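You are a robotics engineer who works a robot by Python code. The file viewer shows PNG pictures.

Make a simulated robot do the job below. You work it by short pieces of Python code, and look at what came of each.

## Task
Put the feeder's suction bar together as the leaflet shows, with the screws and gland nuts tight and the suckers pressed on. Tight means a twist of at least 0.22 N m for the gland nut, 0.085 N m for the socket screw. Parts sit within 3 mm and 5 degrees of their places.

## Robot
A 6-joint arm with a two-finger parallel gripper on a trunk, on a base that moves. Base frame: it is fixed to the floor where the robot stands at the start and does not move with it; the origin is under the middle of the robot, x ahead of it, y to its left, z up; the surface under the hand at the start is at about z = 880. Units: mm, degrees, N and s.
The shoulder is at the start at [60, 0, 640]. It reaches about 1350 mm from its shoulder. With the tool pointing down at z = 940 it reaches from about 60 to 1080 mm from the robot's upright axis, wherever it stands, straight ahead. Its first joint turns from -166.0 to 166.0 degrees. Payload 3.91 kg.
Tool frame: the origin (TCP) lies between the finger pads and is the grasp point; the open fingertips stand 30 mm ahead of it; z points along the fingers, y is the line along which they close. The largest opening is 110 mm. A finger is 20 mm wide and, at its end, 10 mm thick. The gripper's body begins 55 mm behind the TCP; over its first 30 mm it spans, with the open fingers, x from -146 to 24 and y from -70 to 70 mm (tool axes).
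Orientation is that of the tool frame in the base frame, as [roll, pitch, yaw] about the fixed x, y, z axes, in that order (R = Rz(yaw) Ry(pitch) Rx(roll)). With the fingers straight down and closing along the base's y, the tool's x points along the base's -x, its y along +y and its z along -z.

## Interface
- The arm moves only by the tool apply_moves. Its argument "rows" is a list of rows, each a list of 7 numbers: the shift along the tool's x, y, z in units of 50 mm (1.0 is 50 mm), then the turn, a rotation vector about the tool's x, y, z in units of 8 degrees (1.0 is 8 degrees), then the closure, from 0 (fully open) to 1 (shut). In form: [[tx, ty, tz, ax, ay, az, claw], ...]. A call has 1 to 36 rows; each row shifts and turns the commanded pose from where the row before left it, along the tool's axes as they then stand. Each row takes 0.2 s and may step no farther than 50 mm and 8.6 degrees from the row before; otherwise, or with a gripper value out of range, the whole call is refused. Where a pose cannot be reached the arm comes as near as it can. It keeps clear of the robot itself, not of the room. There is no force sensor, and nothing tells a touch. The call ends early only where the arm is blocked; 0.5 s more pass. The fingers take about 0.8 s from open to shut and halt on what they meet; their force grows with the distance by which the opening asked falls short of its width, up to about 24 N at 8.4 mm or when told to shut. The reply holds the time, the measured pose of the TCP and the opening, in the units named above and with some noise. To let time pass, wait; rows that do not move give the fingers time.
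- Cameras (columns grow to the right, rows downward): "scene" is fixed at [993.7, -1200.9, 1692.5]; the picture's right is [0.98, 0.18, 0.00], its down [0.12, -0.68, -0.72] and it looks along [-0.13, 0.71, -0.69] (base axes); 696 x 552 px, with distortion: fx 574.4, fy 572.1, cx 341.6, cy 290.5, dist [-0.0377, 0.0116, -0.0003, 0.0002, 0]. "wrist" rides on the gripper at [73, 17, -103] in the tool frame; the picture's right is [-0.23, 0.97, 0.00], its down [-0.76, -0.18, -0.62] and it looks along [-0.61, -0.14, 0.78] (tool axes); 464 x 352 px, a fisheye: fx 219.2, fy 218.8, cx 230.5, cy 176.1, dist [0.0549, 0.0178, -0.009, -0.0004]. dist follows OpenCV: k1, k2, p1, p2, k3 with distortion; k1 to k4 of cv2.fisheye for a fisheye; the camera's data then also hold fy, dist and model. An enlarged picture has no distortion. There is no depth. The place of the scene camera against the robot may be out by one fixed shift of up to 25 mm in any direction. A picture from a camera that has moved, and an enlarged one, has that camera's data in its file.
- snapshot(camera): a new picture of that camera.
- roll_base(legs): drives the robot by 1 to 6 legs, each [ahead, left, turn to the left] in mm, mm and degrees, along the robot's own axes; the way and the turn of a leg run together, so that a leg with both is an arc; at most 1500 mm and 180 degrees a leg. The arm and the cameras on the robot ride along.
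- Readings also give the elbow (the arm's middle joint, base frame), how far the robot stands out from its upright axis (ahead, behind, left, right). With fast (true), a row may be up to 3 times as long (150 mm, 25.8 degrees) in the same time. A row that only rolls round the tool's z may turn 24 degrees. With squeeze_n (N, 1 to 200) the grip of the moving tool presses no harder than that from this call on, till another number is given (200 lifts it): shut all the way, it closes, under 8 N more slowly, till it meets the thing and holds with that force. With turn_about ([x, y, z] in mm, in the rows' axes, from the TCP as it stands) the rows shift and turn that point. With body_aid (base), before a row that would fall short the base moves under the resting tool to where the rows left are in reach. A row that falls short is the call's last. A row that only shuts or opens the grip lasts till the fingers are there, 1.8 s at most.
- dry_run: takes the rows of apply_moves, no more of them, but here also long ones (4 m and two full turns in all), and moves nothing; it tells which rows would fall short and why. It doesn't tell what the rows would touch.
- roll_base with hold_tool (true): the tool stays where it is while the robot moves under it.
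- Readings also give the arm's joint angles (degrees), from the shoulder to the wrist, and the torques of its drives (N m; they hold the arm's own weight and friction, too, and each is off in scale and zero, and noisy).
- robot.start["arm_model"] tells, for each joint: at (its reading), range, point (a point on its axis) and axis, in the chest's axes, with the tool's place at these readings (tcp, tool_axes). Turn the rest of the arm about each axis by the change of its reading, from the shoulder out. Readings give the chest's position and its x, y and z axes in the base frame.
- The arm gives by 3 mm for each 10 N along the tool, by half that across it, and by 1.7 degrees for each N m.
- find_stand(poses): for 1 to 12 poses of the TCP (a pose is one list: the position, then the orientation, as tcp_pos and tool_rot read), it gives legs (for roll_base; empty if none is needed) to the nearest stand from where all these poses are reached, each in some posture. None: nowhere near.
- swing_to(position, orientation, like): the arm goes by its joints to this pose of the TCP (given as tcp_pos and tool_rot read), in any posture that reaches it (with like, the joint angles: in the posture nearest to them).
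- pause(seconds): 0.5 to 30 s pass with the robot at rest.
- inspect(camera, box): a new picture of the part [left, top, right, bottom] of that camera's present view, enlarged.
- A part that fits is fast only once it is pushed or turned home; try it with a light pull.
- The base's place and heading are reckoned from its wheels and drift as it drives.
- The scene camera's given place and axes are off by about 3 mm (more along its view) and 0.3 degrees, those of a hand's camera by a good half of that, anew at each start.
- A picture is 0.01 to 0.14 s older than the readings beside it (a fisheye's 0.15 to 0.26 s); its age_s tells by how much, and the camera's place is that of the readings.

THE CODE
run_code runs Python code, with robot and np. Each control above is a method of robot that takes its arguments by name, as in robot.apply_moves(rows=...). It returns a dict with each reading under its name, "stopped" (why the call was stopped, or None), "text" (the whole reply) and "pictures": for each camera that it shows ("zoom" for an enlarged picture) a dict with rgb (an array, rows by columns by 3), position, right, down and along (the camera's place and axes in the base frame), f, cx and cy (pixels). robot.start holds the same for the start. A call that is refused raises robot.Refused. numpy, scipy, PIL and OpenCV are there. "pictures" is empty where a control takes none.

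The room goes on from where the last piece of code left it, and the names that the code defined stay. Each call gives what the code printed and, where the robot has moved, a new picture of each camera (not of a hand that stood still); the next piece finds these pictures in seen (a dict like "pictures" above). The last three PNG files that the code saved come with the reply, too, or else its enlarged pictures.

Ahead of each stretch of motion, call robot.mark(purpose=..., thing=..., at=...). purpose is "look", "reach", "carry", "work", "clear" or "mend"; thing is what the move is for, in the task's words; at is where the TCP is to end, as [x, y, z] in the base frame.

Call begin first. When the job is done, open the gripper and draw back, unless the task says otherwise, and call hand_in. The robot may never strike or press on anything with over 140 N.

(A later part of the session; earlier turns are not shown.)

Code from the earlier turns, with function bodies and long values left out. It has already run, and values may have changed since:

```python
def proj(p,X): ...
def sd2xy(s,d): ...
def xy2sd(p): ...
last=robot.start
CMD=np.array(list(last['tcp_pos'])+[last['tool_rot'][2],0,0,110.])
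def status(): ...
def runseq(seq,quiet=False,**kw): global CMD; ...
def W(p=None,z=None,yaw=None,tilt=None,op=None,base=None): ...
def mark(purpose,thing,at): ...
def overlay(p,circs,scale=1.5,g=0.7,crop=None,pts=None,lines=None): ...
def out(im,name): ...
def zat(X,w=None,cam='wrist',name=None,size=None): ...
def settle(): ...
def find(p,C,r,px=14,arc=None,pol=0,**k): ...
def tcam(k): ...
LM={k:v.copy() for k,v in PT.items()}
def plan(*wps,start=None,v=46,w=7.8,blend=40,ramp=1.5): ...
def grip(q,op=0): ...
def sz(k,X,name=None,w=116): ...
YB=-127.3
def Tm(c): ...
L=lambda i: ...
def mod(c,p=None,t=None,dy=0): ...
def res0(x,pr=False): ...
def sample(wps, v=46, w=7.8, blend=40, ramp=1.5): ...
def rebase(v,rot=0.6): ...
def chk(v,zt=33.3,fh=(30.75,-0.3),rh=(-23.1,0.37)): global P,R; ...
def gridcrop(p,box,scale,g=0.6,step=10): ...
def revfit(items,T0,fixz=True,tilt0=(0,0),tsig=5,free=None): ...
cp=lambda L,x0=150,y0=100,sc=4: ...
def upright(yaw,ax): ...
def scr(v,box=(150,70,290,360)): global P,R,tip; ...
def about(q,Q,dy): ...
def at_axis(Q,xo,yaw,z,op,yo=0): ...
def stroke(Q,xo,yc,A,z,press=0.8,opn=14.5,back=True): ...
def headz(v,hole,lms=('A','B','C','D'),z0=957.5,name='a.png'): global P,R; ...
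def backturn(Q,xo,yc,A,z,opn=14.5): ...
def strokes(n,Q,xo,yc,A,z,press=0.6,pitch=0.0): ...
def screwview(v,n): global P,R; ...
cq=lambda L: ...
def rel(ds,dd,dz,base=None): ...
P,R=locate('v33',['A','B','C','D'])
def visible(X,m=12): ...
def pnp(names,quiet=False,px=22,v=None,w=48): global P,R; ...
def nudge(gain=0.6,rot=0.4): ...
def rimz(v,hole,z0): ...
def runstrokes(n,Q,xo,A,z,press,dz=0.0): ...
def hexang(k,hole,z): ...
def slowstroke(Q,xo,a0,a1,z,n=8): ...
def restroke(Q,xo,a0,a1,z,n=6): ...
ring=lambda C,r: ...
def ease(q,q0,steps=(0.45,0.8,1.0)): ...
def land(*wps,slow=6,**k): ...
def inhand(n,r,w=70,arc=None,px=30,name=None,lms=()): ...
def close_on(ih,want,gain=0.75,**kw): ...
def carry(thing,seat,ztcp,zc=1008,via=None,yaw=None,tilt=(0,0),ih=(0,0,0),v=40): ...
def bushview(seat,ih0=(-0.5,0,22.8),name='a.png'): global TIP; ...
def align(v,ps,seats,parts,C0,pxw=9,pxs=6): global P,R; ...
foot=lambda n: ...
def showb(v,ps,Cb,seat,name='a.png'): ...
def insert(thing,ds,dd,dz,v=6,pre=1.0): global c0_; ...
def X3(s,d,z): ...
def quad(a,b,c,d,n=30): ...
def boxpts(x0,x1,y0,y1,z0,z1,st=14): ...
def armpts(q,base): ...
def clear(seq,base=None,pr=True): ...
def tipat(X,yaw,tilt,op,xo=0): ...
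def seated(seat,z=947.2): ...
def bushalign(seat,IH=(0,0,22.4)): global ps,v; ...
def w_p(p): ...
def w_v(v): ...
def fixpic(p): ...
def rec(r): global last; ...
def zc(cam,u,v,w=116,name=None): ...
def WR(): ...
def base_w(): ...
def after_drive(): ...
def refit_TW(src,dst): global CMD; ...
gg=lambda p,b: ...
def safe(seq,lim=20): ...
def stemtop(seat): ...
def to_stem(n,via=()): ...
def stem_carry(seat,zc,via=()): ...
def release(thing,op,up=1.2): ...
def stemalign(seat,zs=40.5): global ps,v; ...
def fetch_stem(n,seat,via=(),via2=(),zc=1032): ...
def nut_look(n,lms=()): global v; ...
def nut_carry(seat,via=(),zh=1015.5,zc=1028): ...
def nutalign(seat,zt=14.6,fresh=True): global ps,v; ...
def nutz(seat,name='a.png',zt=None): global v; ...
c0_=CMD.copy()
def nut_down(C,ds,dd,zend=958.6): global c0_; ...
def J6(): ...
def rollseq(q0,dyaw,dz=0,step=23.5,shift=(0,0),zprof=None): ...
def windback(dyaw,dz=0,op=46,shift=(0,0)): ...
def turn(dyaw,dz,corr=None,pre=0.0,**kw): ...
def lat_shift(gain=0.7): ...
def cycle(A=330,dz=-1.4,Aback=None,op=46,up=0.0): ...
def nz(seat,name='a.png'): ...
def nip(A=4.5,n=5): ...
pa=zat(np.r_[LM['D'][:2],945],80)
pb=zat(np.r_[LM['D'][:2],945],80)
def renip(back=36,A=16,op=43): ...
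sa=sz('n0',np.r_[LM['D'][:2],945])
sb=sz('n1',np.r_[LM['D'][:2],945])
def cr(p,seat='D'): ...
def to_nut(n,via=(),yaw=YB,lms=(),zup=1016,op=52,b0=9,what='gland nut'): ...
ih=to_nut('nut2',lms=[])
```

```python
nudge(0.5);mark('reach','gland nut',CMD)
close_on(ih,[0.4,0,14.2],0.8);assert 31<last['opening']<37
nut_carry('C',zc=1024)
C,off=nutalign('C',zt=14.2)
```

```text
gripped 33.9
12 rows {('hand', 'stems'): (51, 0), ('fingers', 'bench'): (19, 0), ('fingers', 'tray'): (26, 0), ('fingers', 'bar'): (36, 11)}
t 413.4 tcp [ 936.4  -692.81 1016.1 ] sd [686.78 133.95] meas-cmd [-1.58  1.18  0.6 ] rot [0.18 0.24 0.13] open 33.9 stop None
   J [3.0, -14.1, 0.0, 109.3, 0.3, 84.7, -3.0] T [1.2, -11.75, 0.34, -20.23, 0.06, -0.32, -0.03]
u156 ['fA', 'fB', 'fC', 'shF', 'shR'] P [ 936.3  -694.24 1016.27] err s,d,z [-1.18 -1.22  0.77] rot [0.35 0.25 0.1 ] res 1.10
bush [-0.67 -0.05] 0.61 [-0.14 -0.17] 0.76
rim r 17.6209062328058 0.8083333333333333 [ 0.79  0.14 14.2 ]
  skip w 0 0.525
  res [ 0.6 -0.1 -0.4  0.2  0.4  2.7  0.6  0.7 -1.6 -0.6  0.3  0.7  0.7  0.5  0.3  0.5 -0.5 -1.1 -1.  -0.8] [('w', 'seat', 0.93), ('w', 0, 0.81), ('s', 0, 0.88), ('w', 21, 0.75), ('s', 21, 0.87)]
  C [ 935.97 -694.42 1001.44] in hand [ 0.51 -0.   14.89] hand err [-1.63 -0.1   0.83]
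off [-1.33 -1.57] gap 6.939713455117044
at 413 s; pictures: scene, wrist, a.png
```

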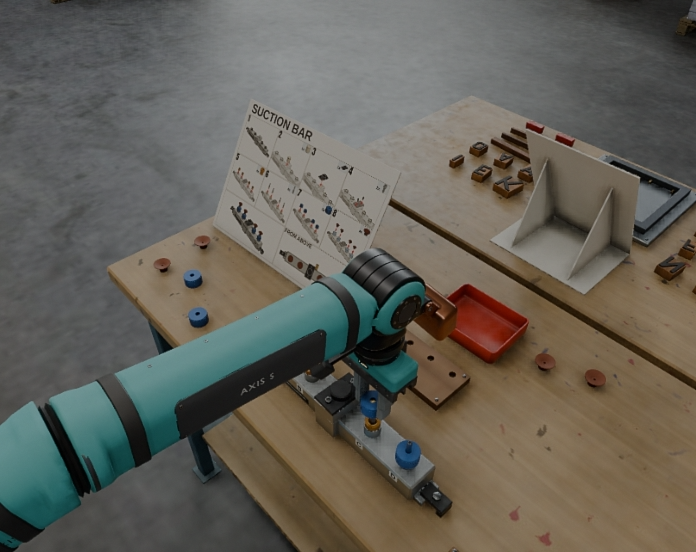

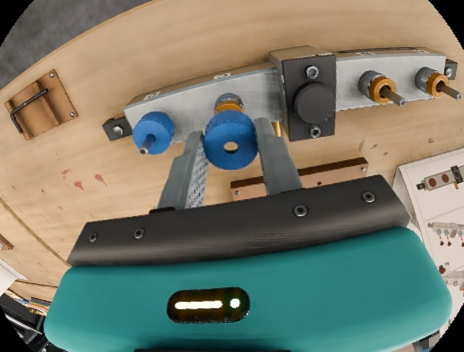

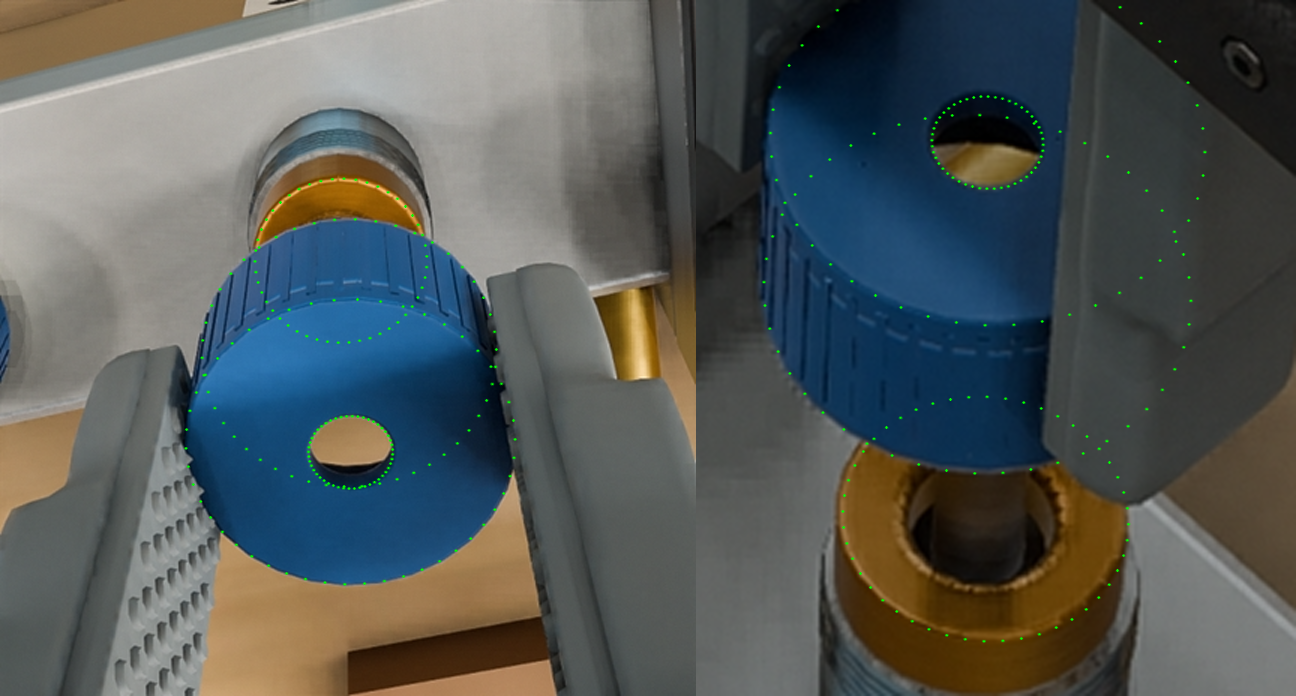

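```python
CMD[:3]=P;CMD[4:6]+=[0.3,0.2]
print(CMD)
def nut_down(C,ds,dd,zend=956.2):
    global c0_
    c0_=CMD.copy();c0_[4:6]=0;t=rel(ds,dd,-(C[2]-zend));mark('work','gland nut',t)
    zs=[C[2]-3.5,C[2]-10,984,979.5,976.5,974,970.5,965.5,961,958,zend]
    seq=np.array([rel(ds,dd,z-C[2]) for z in zs])
    runseq(seq,quiet=True);settle();status()
nut_down(C,0.9,1.5);nz('C');lat_shift()
```

```text
[ 936.35 -694.09 1016.33 -127.3     0.3     0.2     0.  ]
t 416.3 tcp [ 937.51 -693.29  972.1 ] sd [687.95 134.24] meas-cmd [-0.47  0.15  1.01] rot [-0.16 -0.38  0.03] open 33.6 stop None
   J [2.9, -13.8, 0.0, 113.7, -0.3, 79.9, -2.8] T [1.22, -11.97, 0.45, -18.56, 0.05, 0.03, 0.02]
scene top [(951.2, 15.1), (956.2, 24.5)] bottom [(927.8, 25.2), (935.4, 41.2)]
  F t,r -0.0 0.5
at 416 s; pictures: scene, wrist, a.png
```

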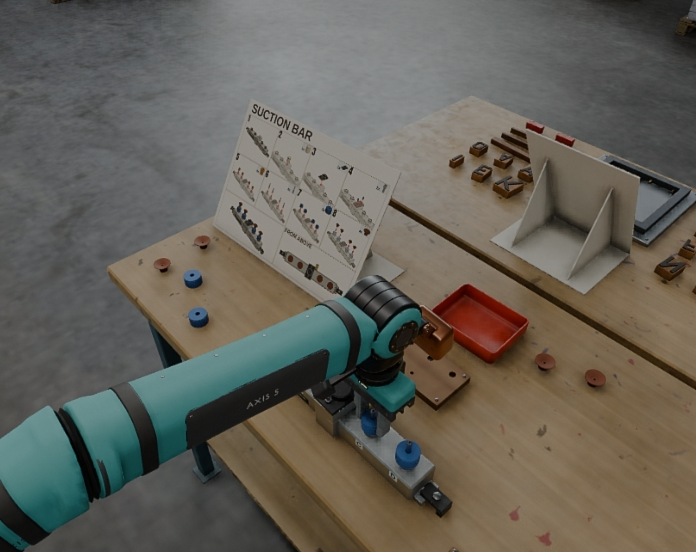

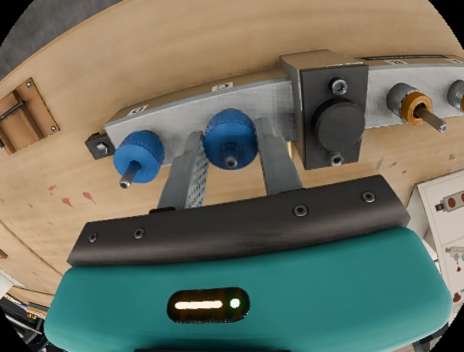

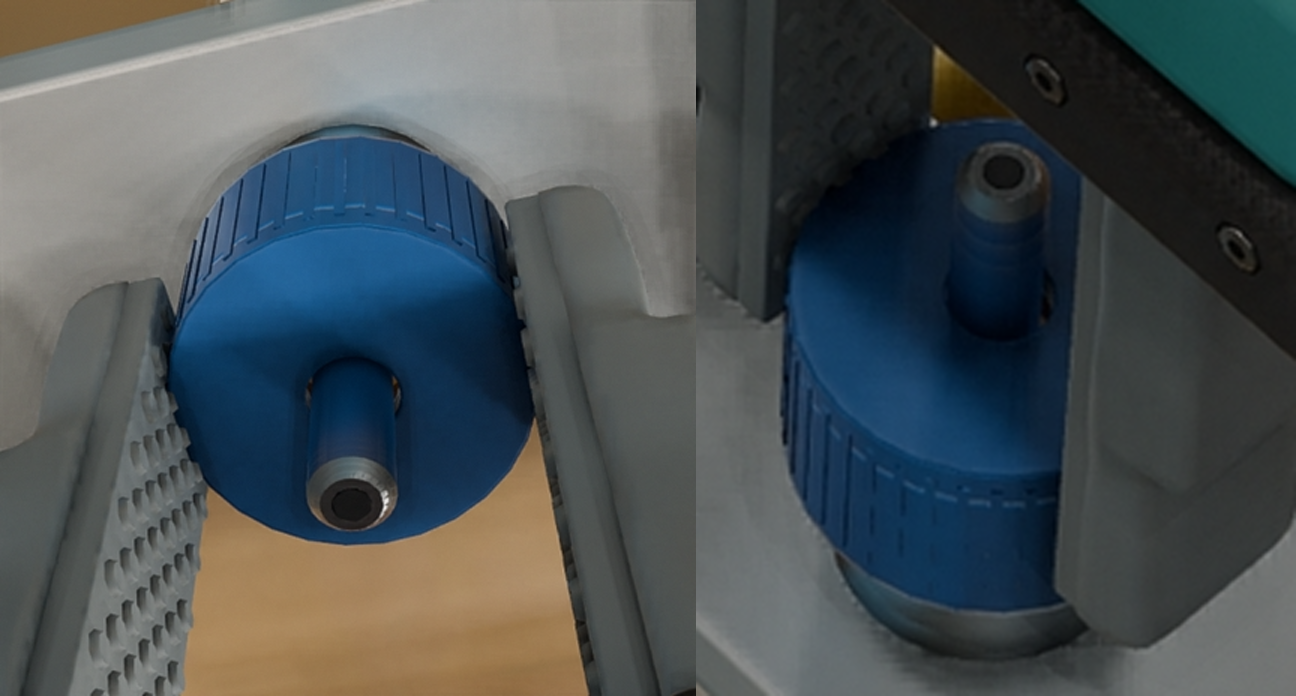

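```python
def first(seat):
    seq=rollseq(CMD,-(166-J6()),-2.0,zprof=lambda a:min(a*2.6,0.65+0.35*a),shift=lat_shift())
    s2=np.vstack([seq,rollseq(grip(seq[-1],46)[0],330,-3)]);safe(s2)
    mark('work','gland nut',seq[-1]);runseq(seq,quiet=True,fast=True);print('T end',last['joint torques']);settle();status();nz(seat)
first('C')
```

```text
F t,r -0.0 0.5
24 rows {('fingers', 'bench'): (56, 21), ('fingers', 'bar'): (6, 9)}
T end [1.08, -10.2, 0.26, -16.16, 0.11, 0.49, 0.03]
t 419.3 tcp [ 939.3  -692.77  971.3 ] sd [689.05 135.75] meas-cmd [1.25 0.59 2.21] rot [-0.27 -0.31 -0.17] open 33.6 stop None
   J [2.8, -13.6, 0.0, 113.7, -0.4, 79.8, 166.3] T [0.98, -10.49, 0.1, -16.01, 0.04, 0.5, 0.04]
scene top [(951.6, 17.1), (955.5, 25.9)] bottom [(927.7, 27.7), (934.8, 48.8)]
at 419 s; pictures: scene, wrist, a.png
```

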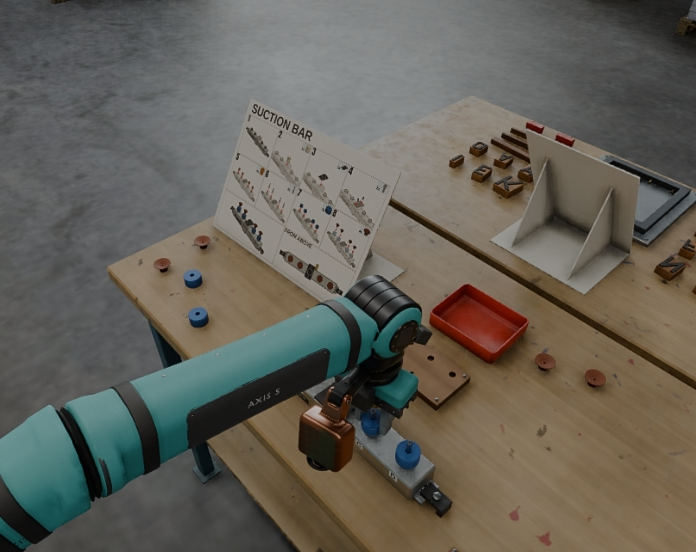

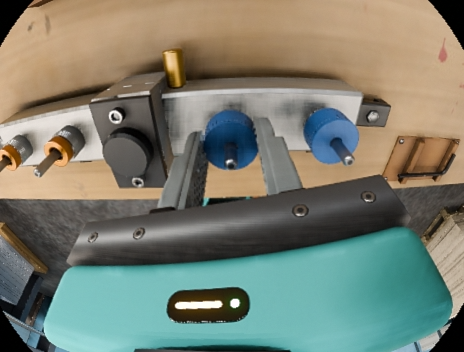

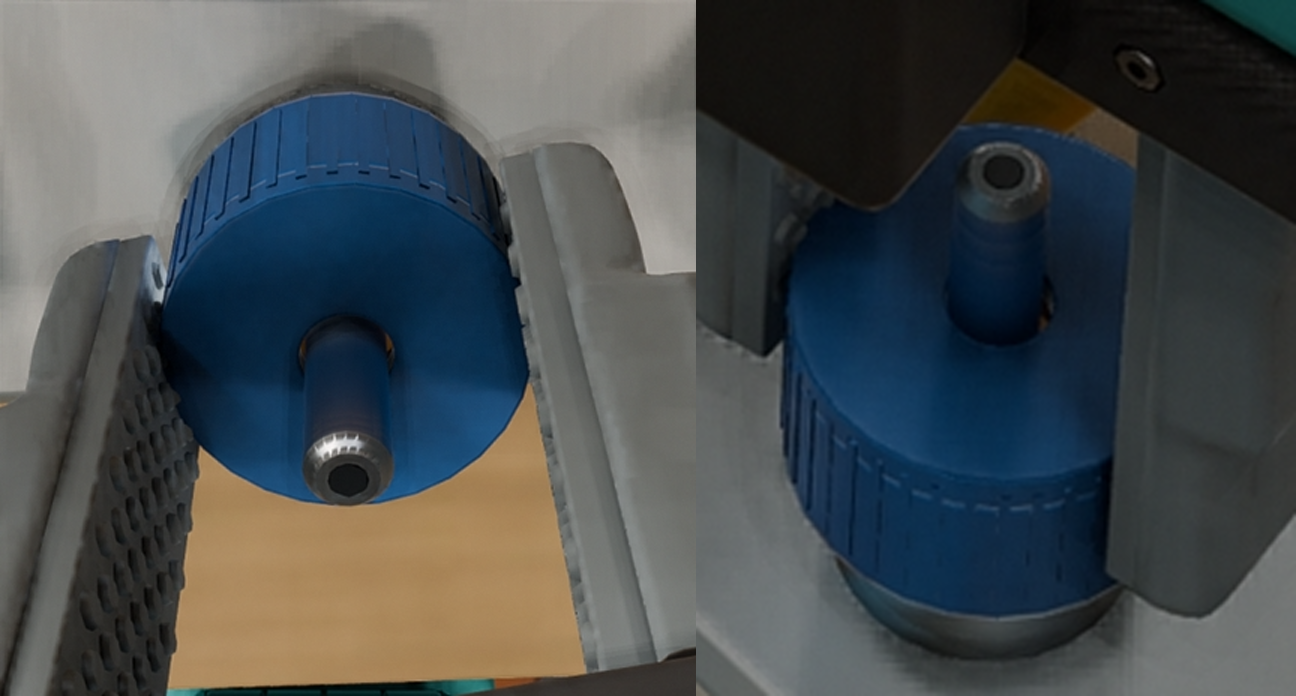

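```python
cycle(dz=-1.4,up=0.6,op=43.5);nz('C')
assert abs(last['joint torques'][6])<0.12
cycle(dz=-1.4,op=43.5);nz('C')
```

```text
F t,r 0.2 2.4
T end [0.46, -10.29, 0.31, -20.62, -0.07, -0.84, -0.09]
t 427.5 tcp [ 939.7  -692.36  967.7 ] sd [689.12 136.31] meas-cmd [ 1.29  0.63 -0.59] rot [-0.09 -0.18  0.23] open 33.6 stop None
   J [2.8, -13.5, 0.0, 113.9, -0.2, 79.6, 165.9] T [0.84, -10.62, 0.43, -20.5, -0.06, -0.87, 0.08]
scene top [(950.4, 18.7), (954.3, 25.8)] bottom [(927.7, 32.9), (933.5, 47.7)]
  F t,r 0.1 -3.1
T end [1.33, -11.28, 0.32, -17.37, -0.2, 0.42, -0.03]
t 435.7 tcp [ 938.01 -693.29  967.9 ] sd [688.34 134.55] meas-cmd [0.   0.23 1.01] rot [-0.27 -0.09 -0.37] open 33.6 stop None
   J [2.9, -13.6, 0.0, 114.1, -0.3, 79.6, 166.4] T [1.39, -11.08, 0.27, -17.4, -0.19, 0.41, 0.05]
scene top [(949.0, 18.6), (952.9, 22.3)] bottom [(930.9, 44.9), (932.1, 43.2)]
at 436 s; pictures: scene, wrist, a.png
```

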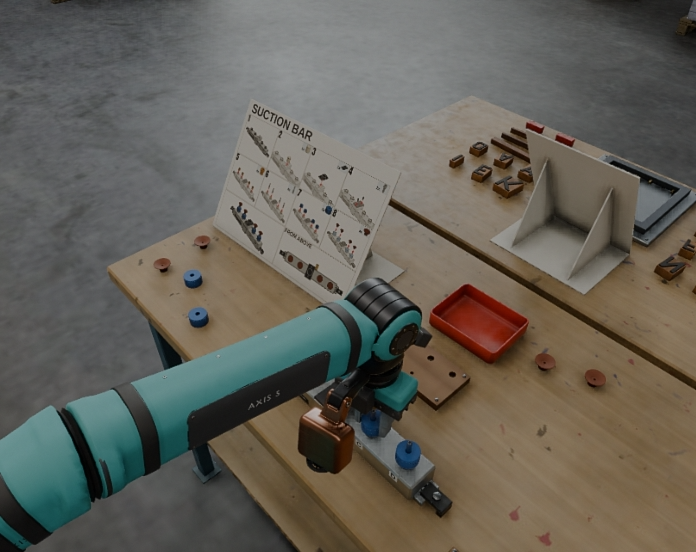

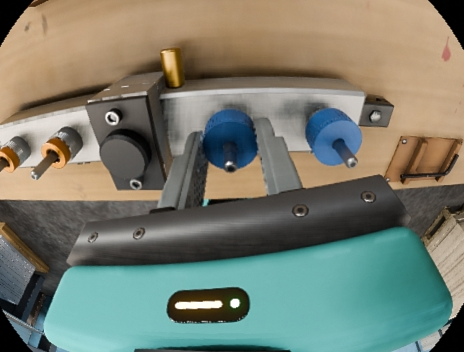

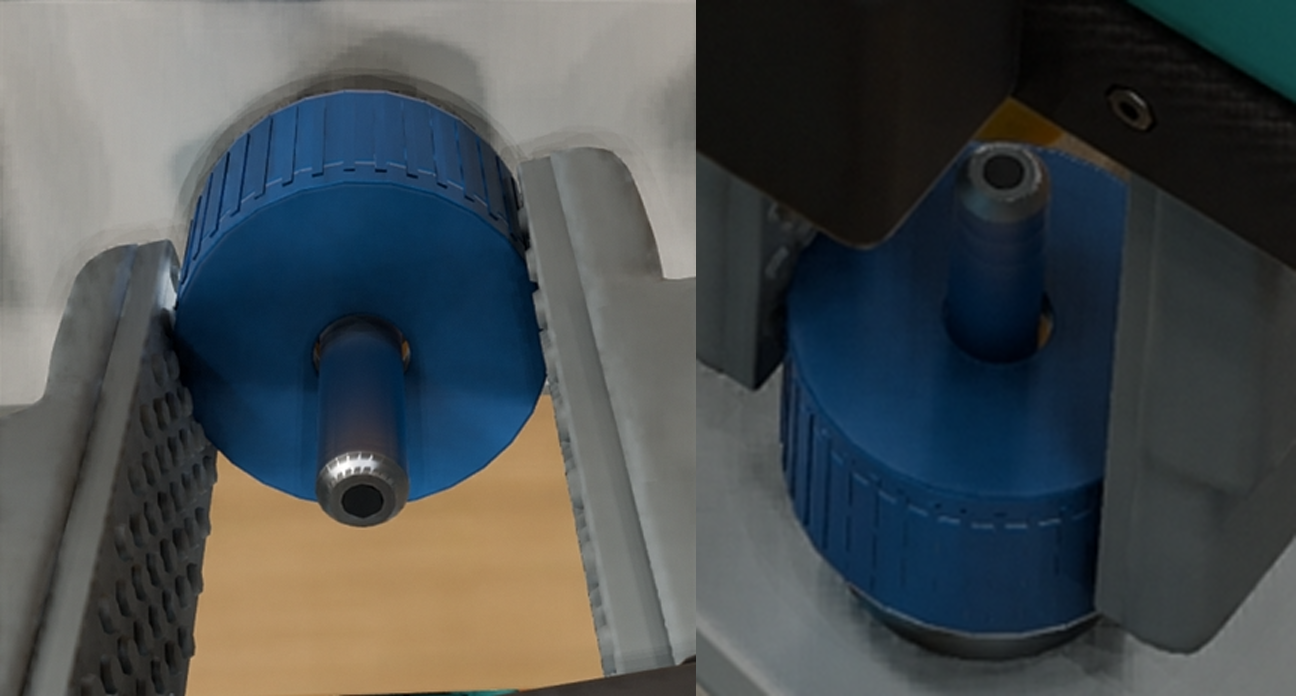

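```python
cycle(A=305,Aback=305,dz=-1.0,op=43.5);nz('C')
```

```text
F t,r -0.7 2.0
T end [0.67, -11.68, 0.37, -19.26, 0.68, -0.17, 0.36]
t 443.4 tcp [ 938.6  -692.98  964.9 ] sd [688.63 135.16] meas-cmd [ 0.43  0.11 -0.99] rot [-0.27 -0.09  0.13] open 34.7 stop None
   J [2.8, -13.5, 0.0, 114.2, -0.3, 79.3, 165.9] T [0.56, -11.71, 0.55, -19.63, 0.87, 0.12, 0.14]
scene top [(946.7, 18.1), (951.8, 22.2)] bottom [(929.9, 56.7), (931.0, 42.1)]
at 443 s; pictures: scene, wrist, a.png
```

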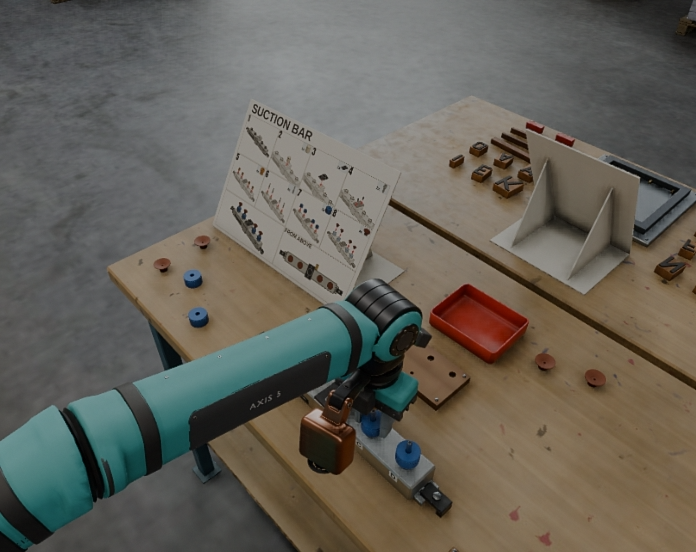

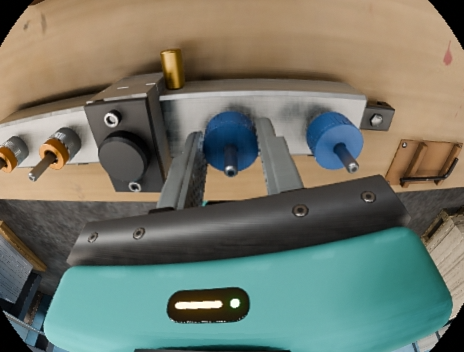

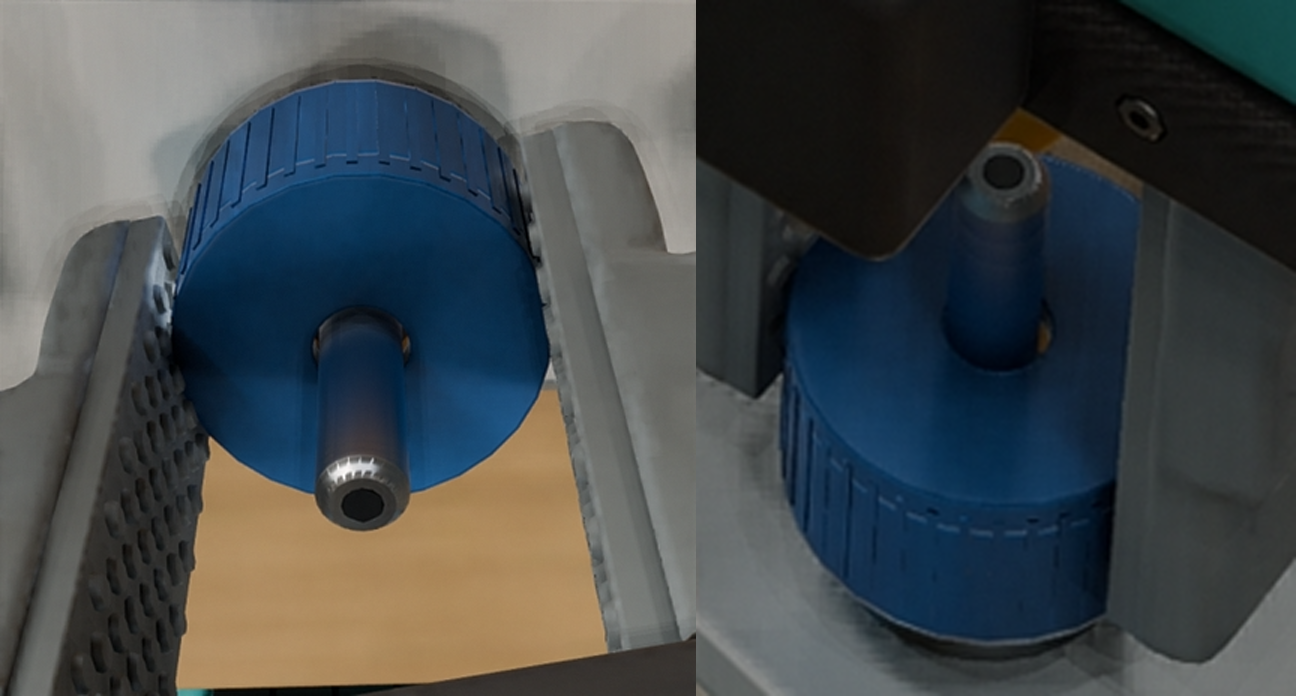

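```python
for n in ['nut4','nut1']:
    p=sz('s_'+n,LM[n]);f=find(p,LM[n],17.75,14,arc=(-180,180));print(n,xy2sd(f['C']),xy2sd(LM[n]),f['r'],f['inl'])
def to_nut(n,via=(),yaw=YB,lms=(),zup=1016,op=52,b0=9,oprel=44,what='gland nut'):
    g_=W(LM[n][:2],916.5,yaw,[0,0],op)
    q0=grip(CMD,oprel)[0];y0=CMD[3];dy=yaw-y0;w1=W(z=zup,yaw=y0+np.clip(dy,-30,30),base=q0)
    wv=[W(x,zup,yaw,op=op) for x in via]
    wps=[w1,*wv,W(g_[:2],975,base=g_),g_];q1=g_.copy();q1[2]+=8
    seq=np.vstack([plan(*wps[:-1],q1,start=q0,blend=[b0]+[50]*len(via)+[25],v=42,w=21),ease(g_,q1,(0.65,1.0))]);safe(seq)
    for q in seq:
        for s_ in 'ABCD':
            dd=np.linalg.norm(q[:2]-LM[s_][:2])
            if 5<dd<55: assert q[2]-30>977,(q,s_)
    print(np.c_[[xy2sd(q) for q in seq],seq[:,[2,3,6]]].round(0).tolist())
    mark('clear',what,W(z=zup));runseq(q0[None],quiet=True);mark('reach','gland nut',g_)
    runseq(seq,quiet=True,fast=True);settle();status()
    return nut_look(n,lms)
ih=to_nut('nut4',via=[sd2xy(420,95)])
```

```text
nut4 [274.92  73.57] [269.47  74.82] 17.32310010835691 0.13333333333333333
nut1 [172.18 123.03] [166.37 125.7 ] 17.070028572250855 0.10833333333333334
17 rows {('fingers', 'bench'): (8, 16), ('fingers', 'bar'): (11, 0)}
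[[688.0, 135.0, 976.0, -290.0, 44.0], [688.0, 135.0, 1006.0, -272.0, 44.0], [661.0, 131.0, 1016.0, -252.0, 44.0], [622.0, 125.0, 1016.0, -232.0, 44.0], [583.0, 119.0, 1016.0, -212.0, 52.0], [545.0, 114.0, 1016.0, -192.0, 52.0], [506.0, 108.0, 1016.0, -172.0, 52.0], [467.0, 102.0, 1016.0, -152.0, 52.0], [428.0, 96.0, 1014.0, -136.0, 52.0], [389.0, 91.0, 1007.0, -128.0, 52.0], [351.0, 86.0, 997.0, -127.0, 52.0], [312.0, 81.0, 987.0, -127.0, 52.0], [276.0, 76.0, 971.0, -127.0, 52.0], [269.0, 75.0, 937.0, -127.0, 52.0], [269.0, 75.0, 924.0, -127.0, 52.0], [269.0, 75.0, 919.0, -127.0, 52.0], [269.0, 75.0, 916.0, -127.0, 52.0]]
t 449.1 tcp [ 571.66 -485.05  912.3 ] sd [270.94  76.74] meas-cmd [ 2.33  0.63 -4.2 ] rot [-0.18 -0.24 -0.07] open 51.8 stop None
   J [-45.1, -2.5, 0.0, 109.4, -0.4, 73.3, 45.3] T [1.27, -22.7, 0.32, -19.43, -0.12, -0.21, -0.01]
u157 [] P [ 571.8 -485.5  912.6] err s,d,z [ 1.85  1.65 -3.9 ] rot [-0.26 -0.3  -0.11] res 0.00
rim [ 1.49 -0.12  0.  ] 18.004611800513864 0.7833333333333333 [ 0.83  0.67 10.99] hole 4.539677873959624 0.95 [ 0.71  0.65 10.99]
at 449 s; pictures: scene, wrist, c.png
```

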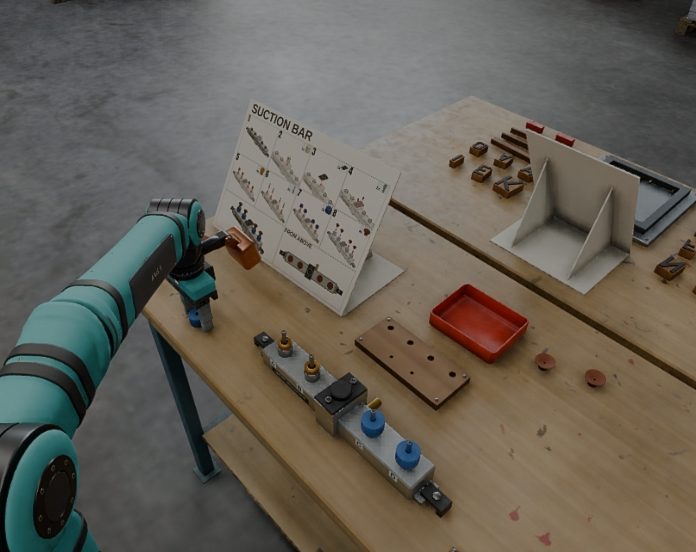

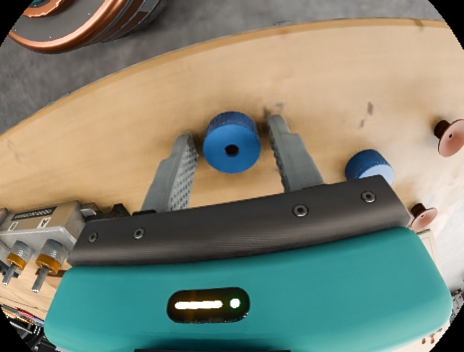

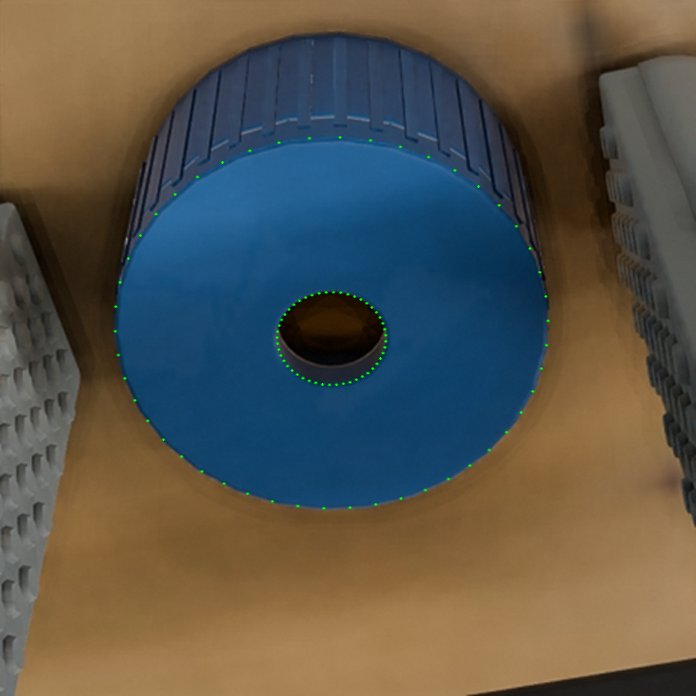

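```python
nudge(0.9);mark('reach','gland nut',CMD)
close_on([1.3,0.6,10.4],[0.4,0,14.2],0.9);assert 31<last['opening']<37
def nut_carry(seat,via=(),zh=1015.5,zc=1026):
    h=W(LM[seat][:2],zh,YB,[0,0]);mark('carry','gland nut',h)
    seq=land(W(z=zc-15 if via else zc-8),*[W(x,zc) for x in via],W(h[:2],zc,base=h),h,blend=[55]+[60]*len(via)+[8],v=42,slow=4);safe(seq)
    for q in seq:
        for s_ in 'ABCD':
            if np.linalg.norm(q[:2]-LM[s_][:2])<50: assert q[2]-35.7>978,(q,s_)
    runseq(seq,quiet=True);settle();status()
nut_carry('B',via=[sd2xy(420,95)])
C,off=nutalign('B',zt=14.2)
```

```text
gripped 35.3
13 rows {('fingers', 'bench'): (18, 0), ('fingers', 'bar'): (35, 12)}
t 454.1 tcp [ 823.05 -606.84 1015.4 ] sd [544.51 133.15] meas-cmd [-0.14  0.14 -0.1 ] rot [-0.32 -0.26 -0.07] open 35.3 stop None
   J [-15.2, -12.5, 0.0, 108.0, -0.5, 84.6, 15.3] T [0.92, -13.43, 0.2, -20.11, 0.0, -0.32, -0.02]
u158 ['fA', 'fB', 'fC', 'shR'] P [ 822.58 -607.28 1016.25] err s,d,z [-0.29 -0.61  0.75] rot [-0.35 -0.34 -0.05] res 2.50
bush [-0.5   0.33] 0.64 [-0.79  0.25] 0.8
rim r 17.920081593884042 0.7916666666666666 [-0.95 -0.16 14.2 ]
  skip w 0 0.475
  res [ 0.2  0.  -0.1 -0.2 -0.8  0.3  0.3  1.4  0.2  0.2 -0.2 -0.2  0.4 -0.2 -0.3  1.8 -0.1 -1.2] [('w', 'seat', 1.0), ('w', 0, 0.68), ('s', 0, 0.6), ('w', 21, 0.78), ('s', 21, 0.9)]
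  C [ 822.78 -607.24 1003.1 ] in hand [-0.11  0.01 13.19] hand err [-0.53 -0.27  0.79]
off [-0.16 -0.46] gap 8.597033727281541
at 454 s; pictures: scene, wrist, a.png
```

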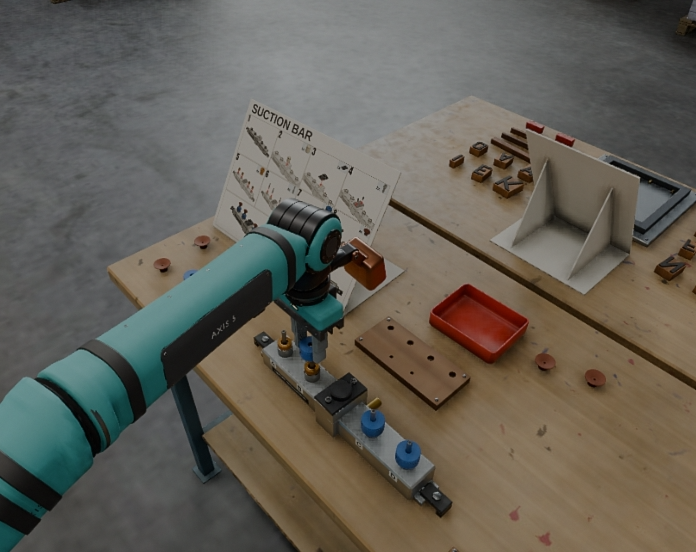

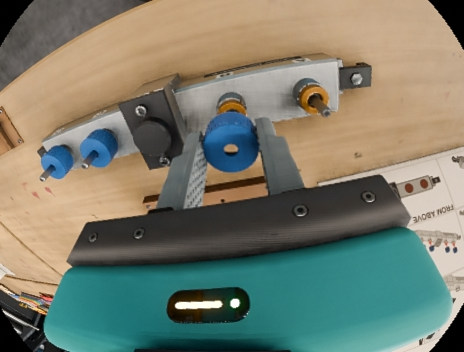

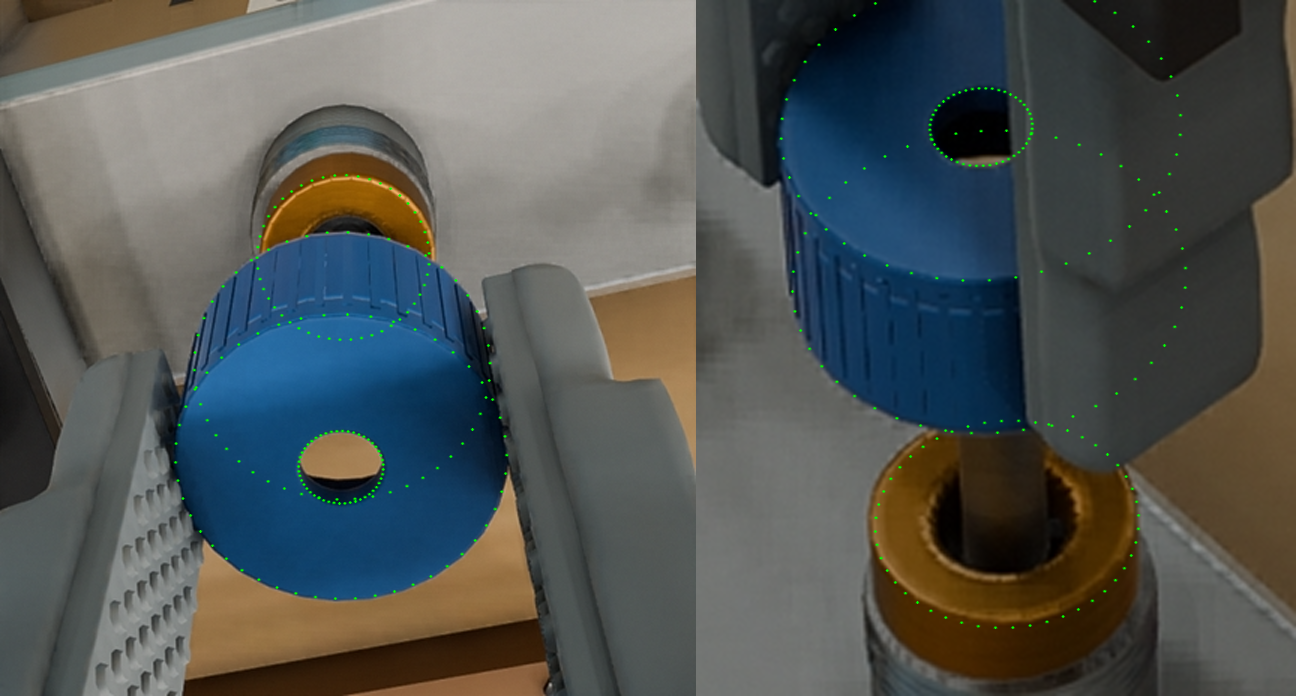

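```python
CMD[:3]=P;CMD[4:6]=[-0.25,-0.25]
nut_down(C,-0.35,0.6);nz('B');lat_shift()
```

```text
t 457.1 tcp [ 823.76 -607.33  971.1 ] sd [545.37 133.2 ] meas-cmd [ 1.02 -0.77  1.71] rot [ 0.18  0.24 -0.07] open 35.3 stop None
   J [-14.7, -12.3, 0.0, 112.5, 0.3, 79.7, 14.8] T [1.46, -13.37, 0.38, -20.13, -0.1, -0.34, -0.02]
scene top [(952.4, 10.0), (957.2, 18.2)] bottom [(926.7, 17.7), (936.7, 25.6)]
  F t,r -0.5 -1.0
at 457 s; pictures: scene, wrist, a.png
```

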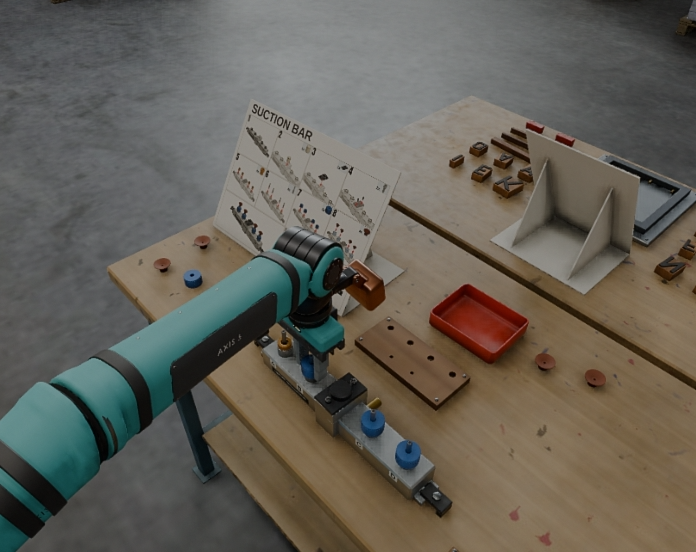

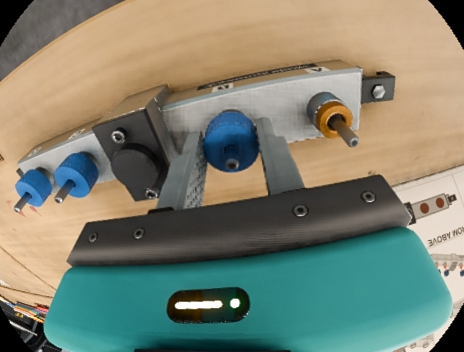

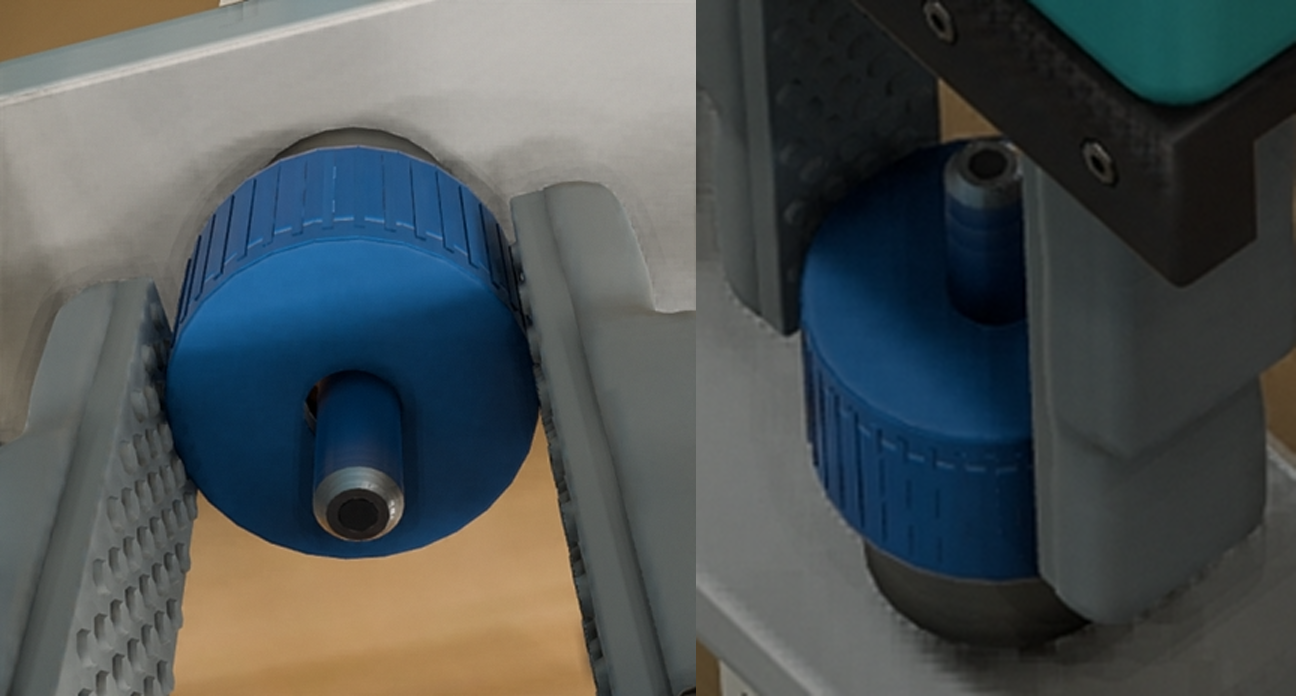

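```python
def first(seat,gap=0.0):
    dz=-(2.0+gap);k=(1.3+gap)/(2.0+gap)
    seq=rollseq(CMD,-(166-J6()),dz,zprof=lambda a:min(a*4,k+(1-k)*a),shift=lat_shift())
    s2=np.vstack([seq,rollseq(grip(seq[-1],43.5)[0],330,-3)]);safe(s2)
    mark('work','gland nut',seq[-1]);runseq(seq,quiet=True,fast=True);print('T end',last['joint torques']);settle();status();nz(seat)
first('B',1.4)
```

```text
F t,r -0.5 -1.0
23 rows {('hand', 'bar'): (58, 20), ('fingers', 'bench'): (53, 20), ('fingers', 'bar'): (9, 13)}
T end [0.32, -12.01, 0.38, -13.37, 0.78, 1.49, 0.02]
t 459.9 tcp [ 824.23 -605.22  969.3 ] sd [544.46 135.15] meas-cmd [1.67 1.47 3.31] rot [ 0.47 -0.27  0.03] open 35.3 stop None
   J [-15.0, -12.3, 0.0, 112.8, -0.1, 78.9, 166.2] T [-0.14, -11.93, 0.39, -13.43, 0.78, 1.58, 0.04]
scene top [(950.5, 14.4), (955.5, 13.8)] bottom [(926.6, 24.5), (934.8, 30.9)]
at 460 s; pictures: scene, wrist, a.png
```

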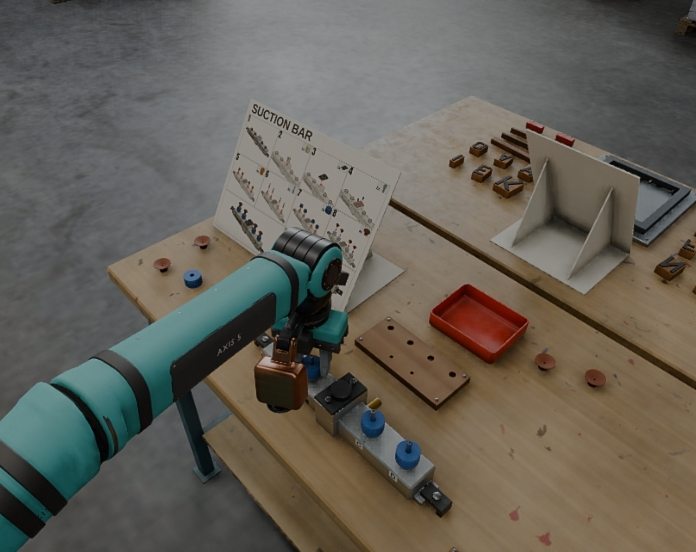

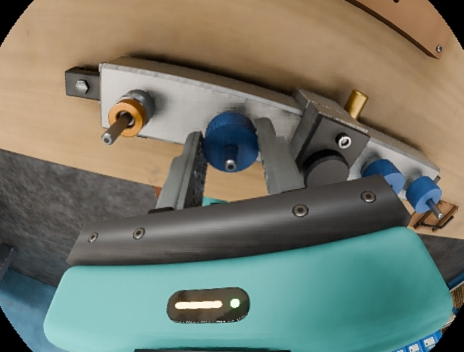

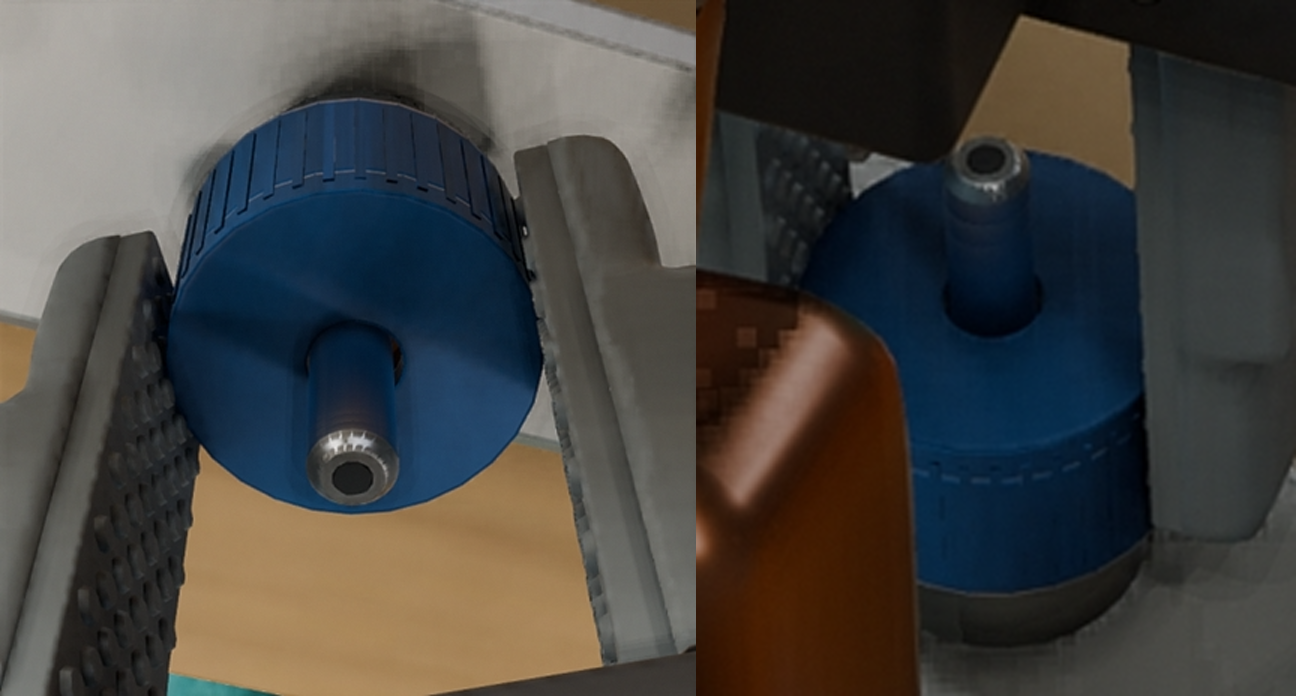

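```python
cycle(dz=-1.4,up=2.0,op=43.5);nz('B')
assert abs(last['joint torques'][6])<0.12
cycle(dz=-1.4,op=43.5);nz('B')
```

```text
F t,r 2.7 6.7
T end [0.1, -13.05, 0.45, -19.94, 0.69, -0.7, -0.01]
t 467.9 tcp [ 824.53 -605.72  966.6 ] sd [545.   134.95] meas-cmd [ 0.87 -0.09  0.01] rot [ 0.1  -0.01 -0.07] open 35.4 stop None
   J [-14.9, -12.2, 0.0, 112.9, 0.0, 79.1, 166.2] T [-0.16, -13.03, 0.2, -19.81, 0.6, -0.64, 0.06]
scene top [(949.2, 14.3), (954.3, 14.3)] bottom [(926.6, 23.4), (933.5, 28.8)]
  F t,r 2.4 -2.2
T end [1.65, -10.21, 0.44, -19.71, -0.04, -0.91, 0.0]
t 475.9 tcp [ 824.95 -606.81  964.6 ] sd [546.   134.33] meas-cmd [ 1.01 -0.56 -0.59] rot [-0.    0.   -0.47] open 35.3 stop None
   J [-14.9, -12.1, 0.0, 113.0, 0.0, 79.1, 166.5] T [1.2, -10.49, 0.23, -19.41, -0.26, -0.98, 0.07]
scene top [(947.9, 15.4), (952.8, 14.7)] bottom [(931.1, 26.4), (932.1, 27.6)]
at 476 s; pictures: scene, wrist, a.png
```

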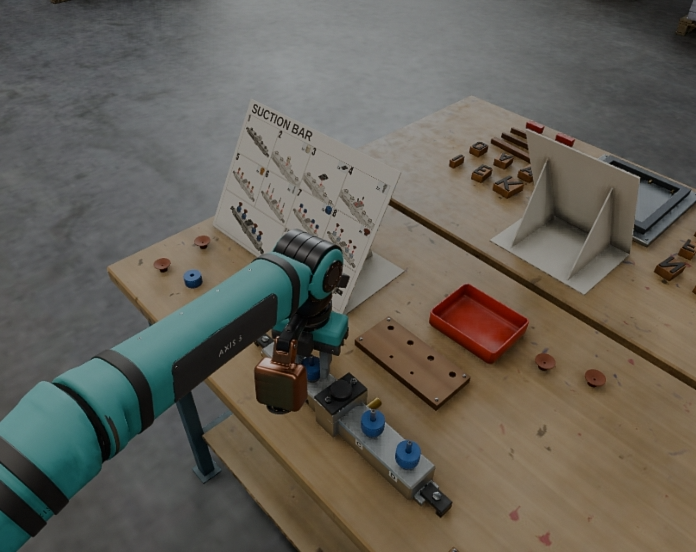

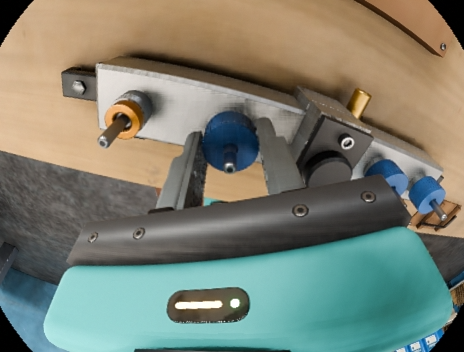

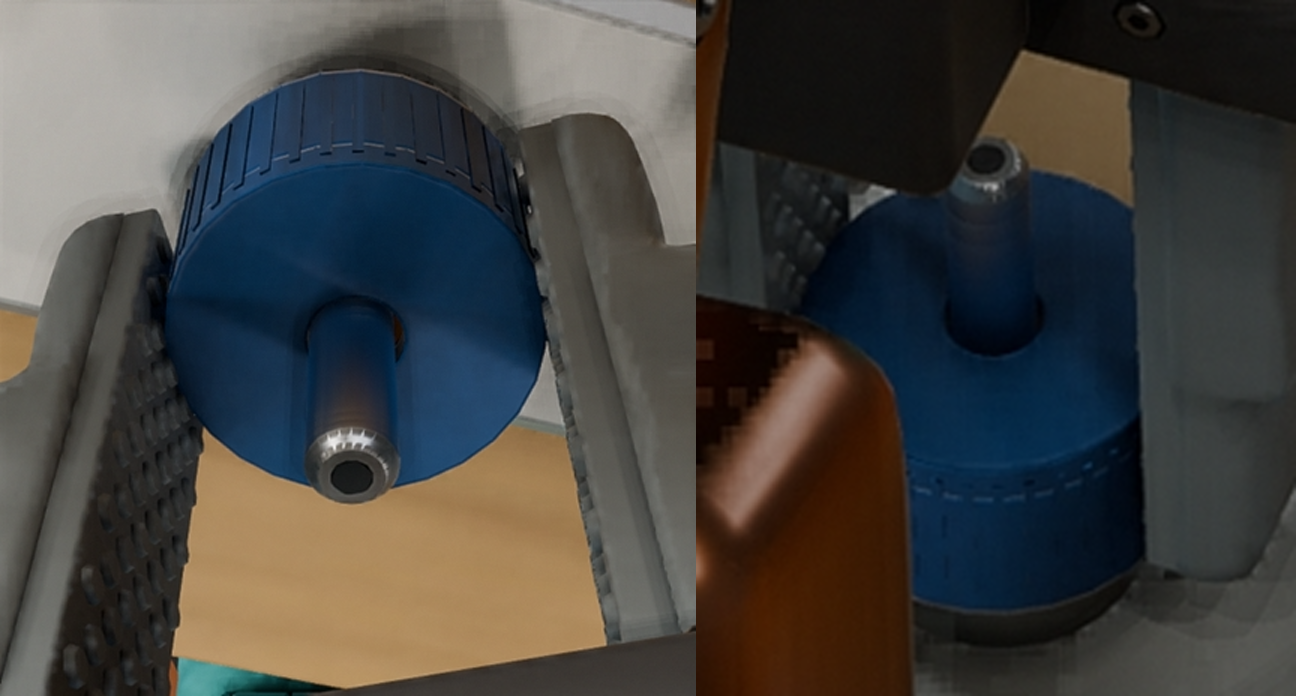

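```python
cycle(A=320,Aback=320,dz=-1.0,up=0.6,op=43.5);nz('B')
```

```text
F t,r -0.6 -3.5
T end [-0.87, -14.49, 0.51, -18.43, 0.89, 0.75, 0.41]
t 484.2 tcp [ 823.24 -606.44  963.2 ] sd [544.42 133.59] meas-cmd [-0.27  0.45 -1.59] rot [ 0.3  -0.04  0.03] open 34.7 stop None
   J [-15.0, -12.3, 0.0, 113.4, -0.1, 78.5, 166.2] T [-0.64, -14.5, 0.3, -18.59, 0.92, 0.78, 0.18]
scene top [(946.7, 14.8), (947.8, 13.6)] bottom [(926.6, 26.4), (929.9, 31.2)]
at 484 s; pictures: scene, wrist, a.png
```

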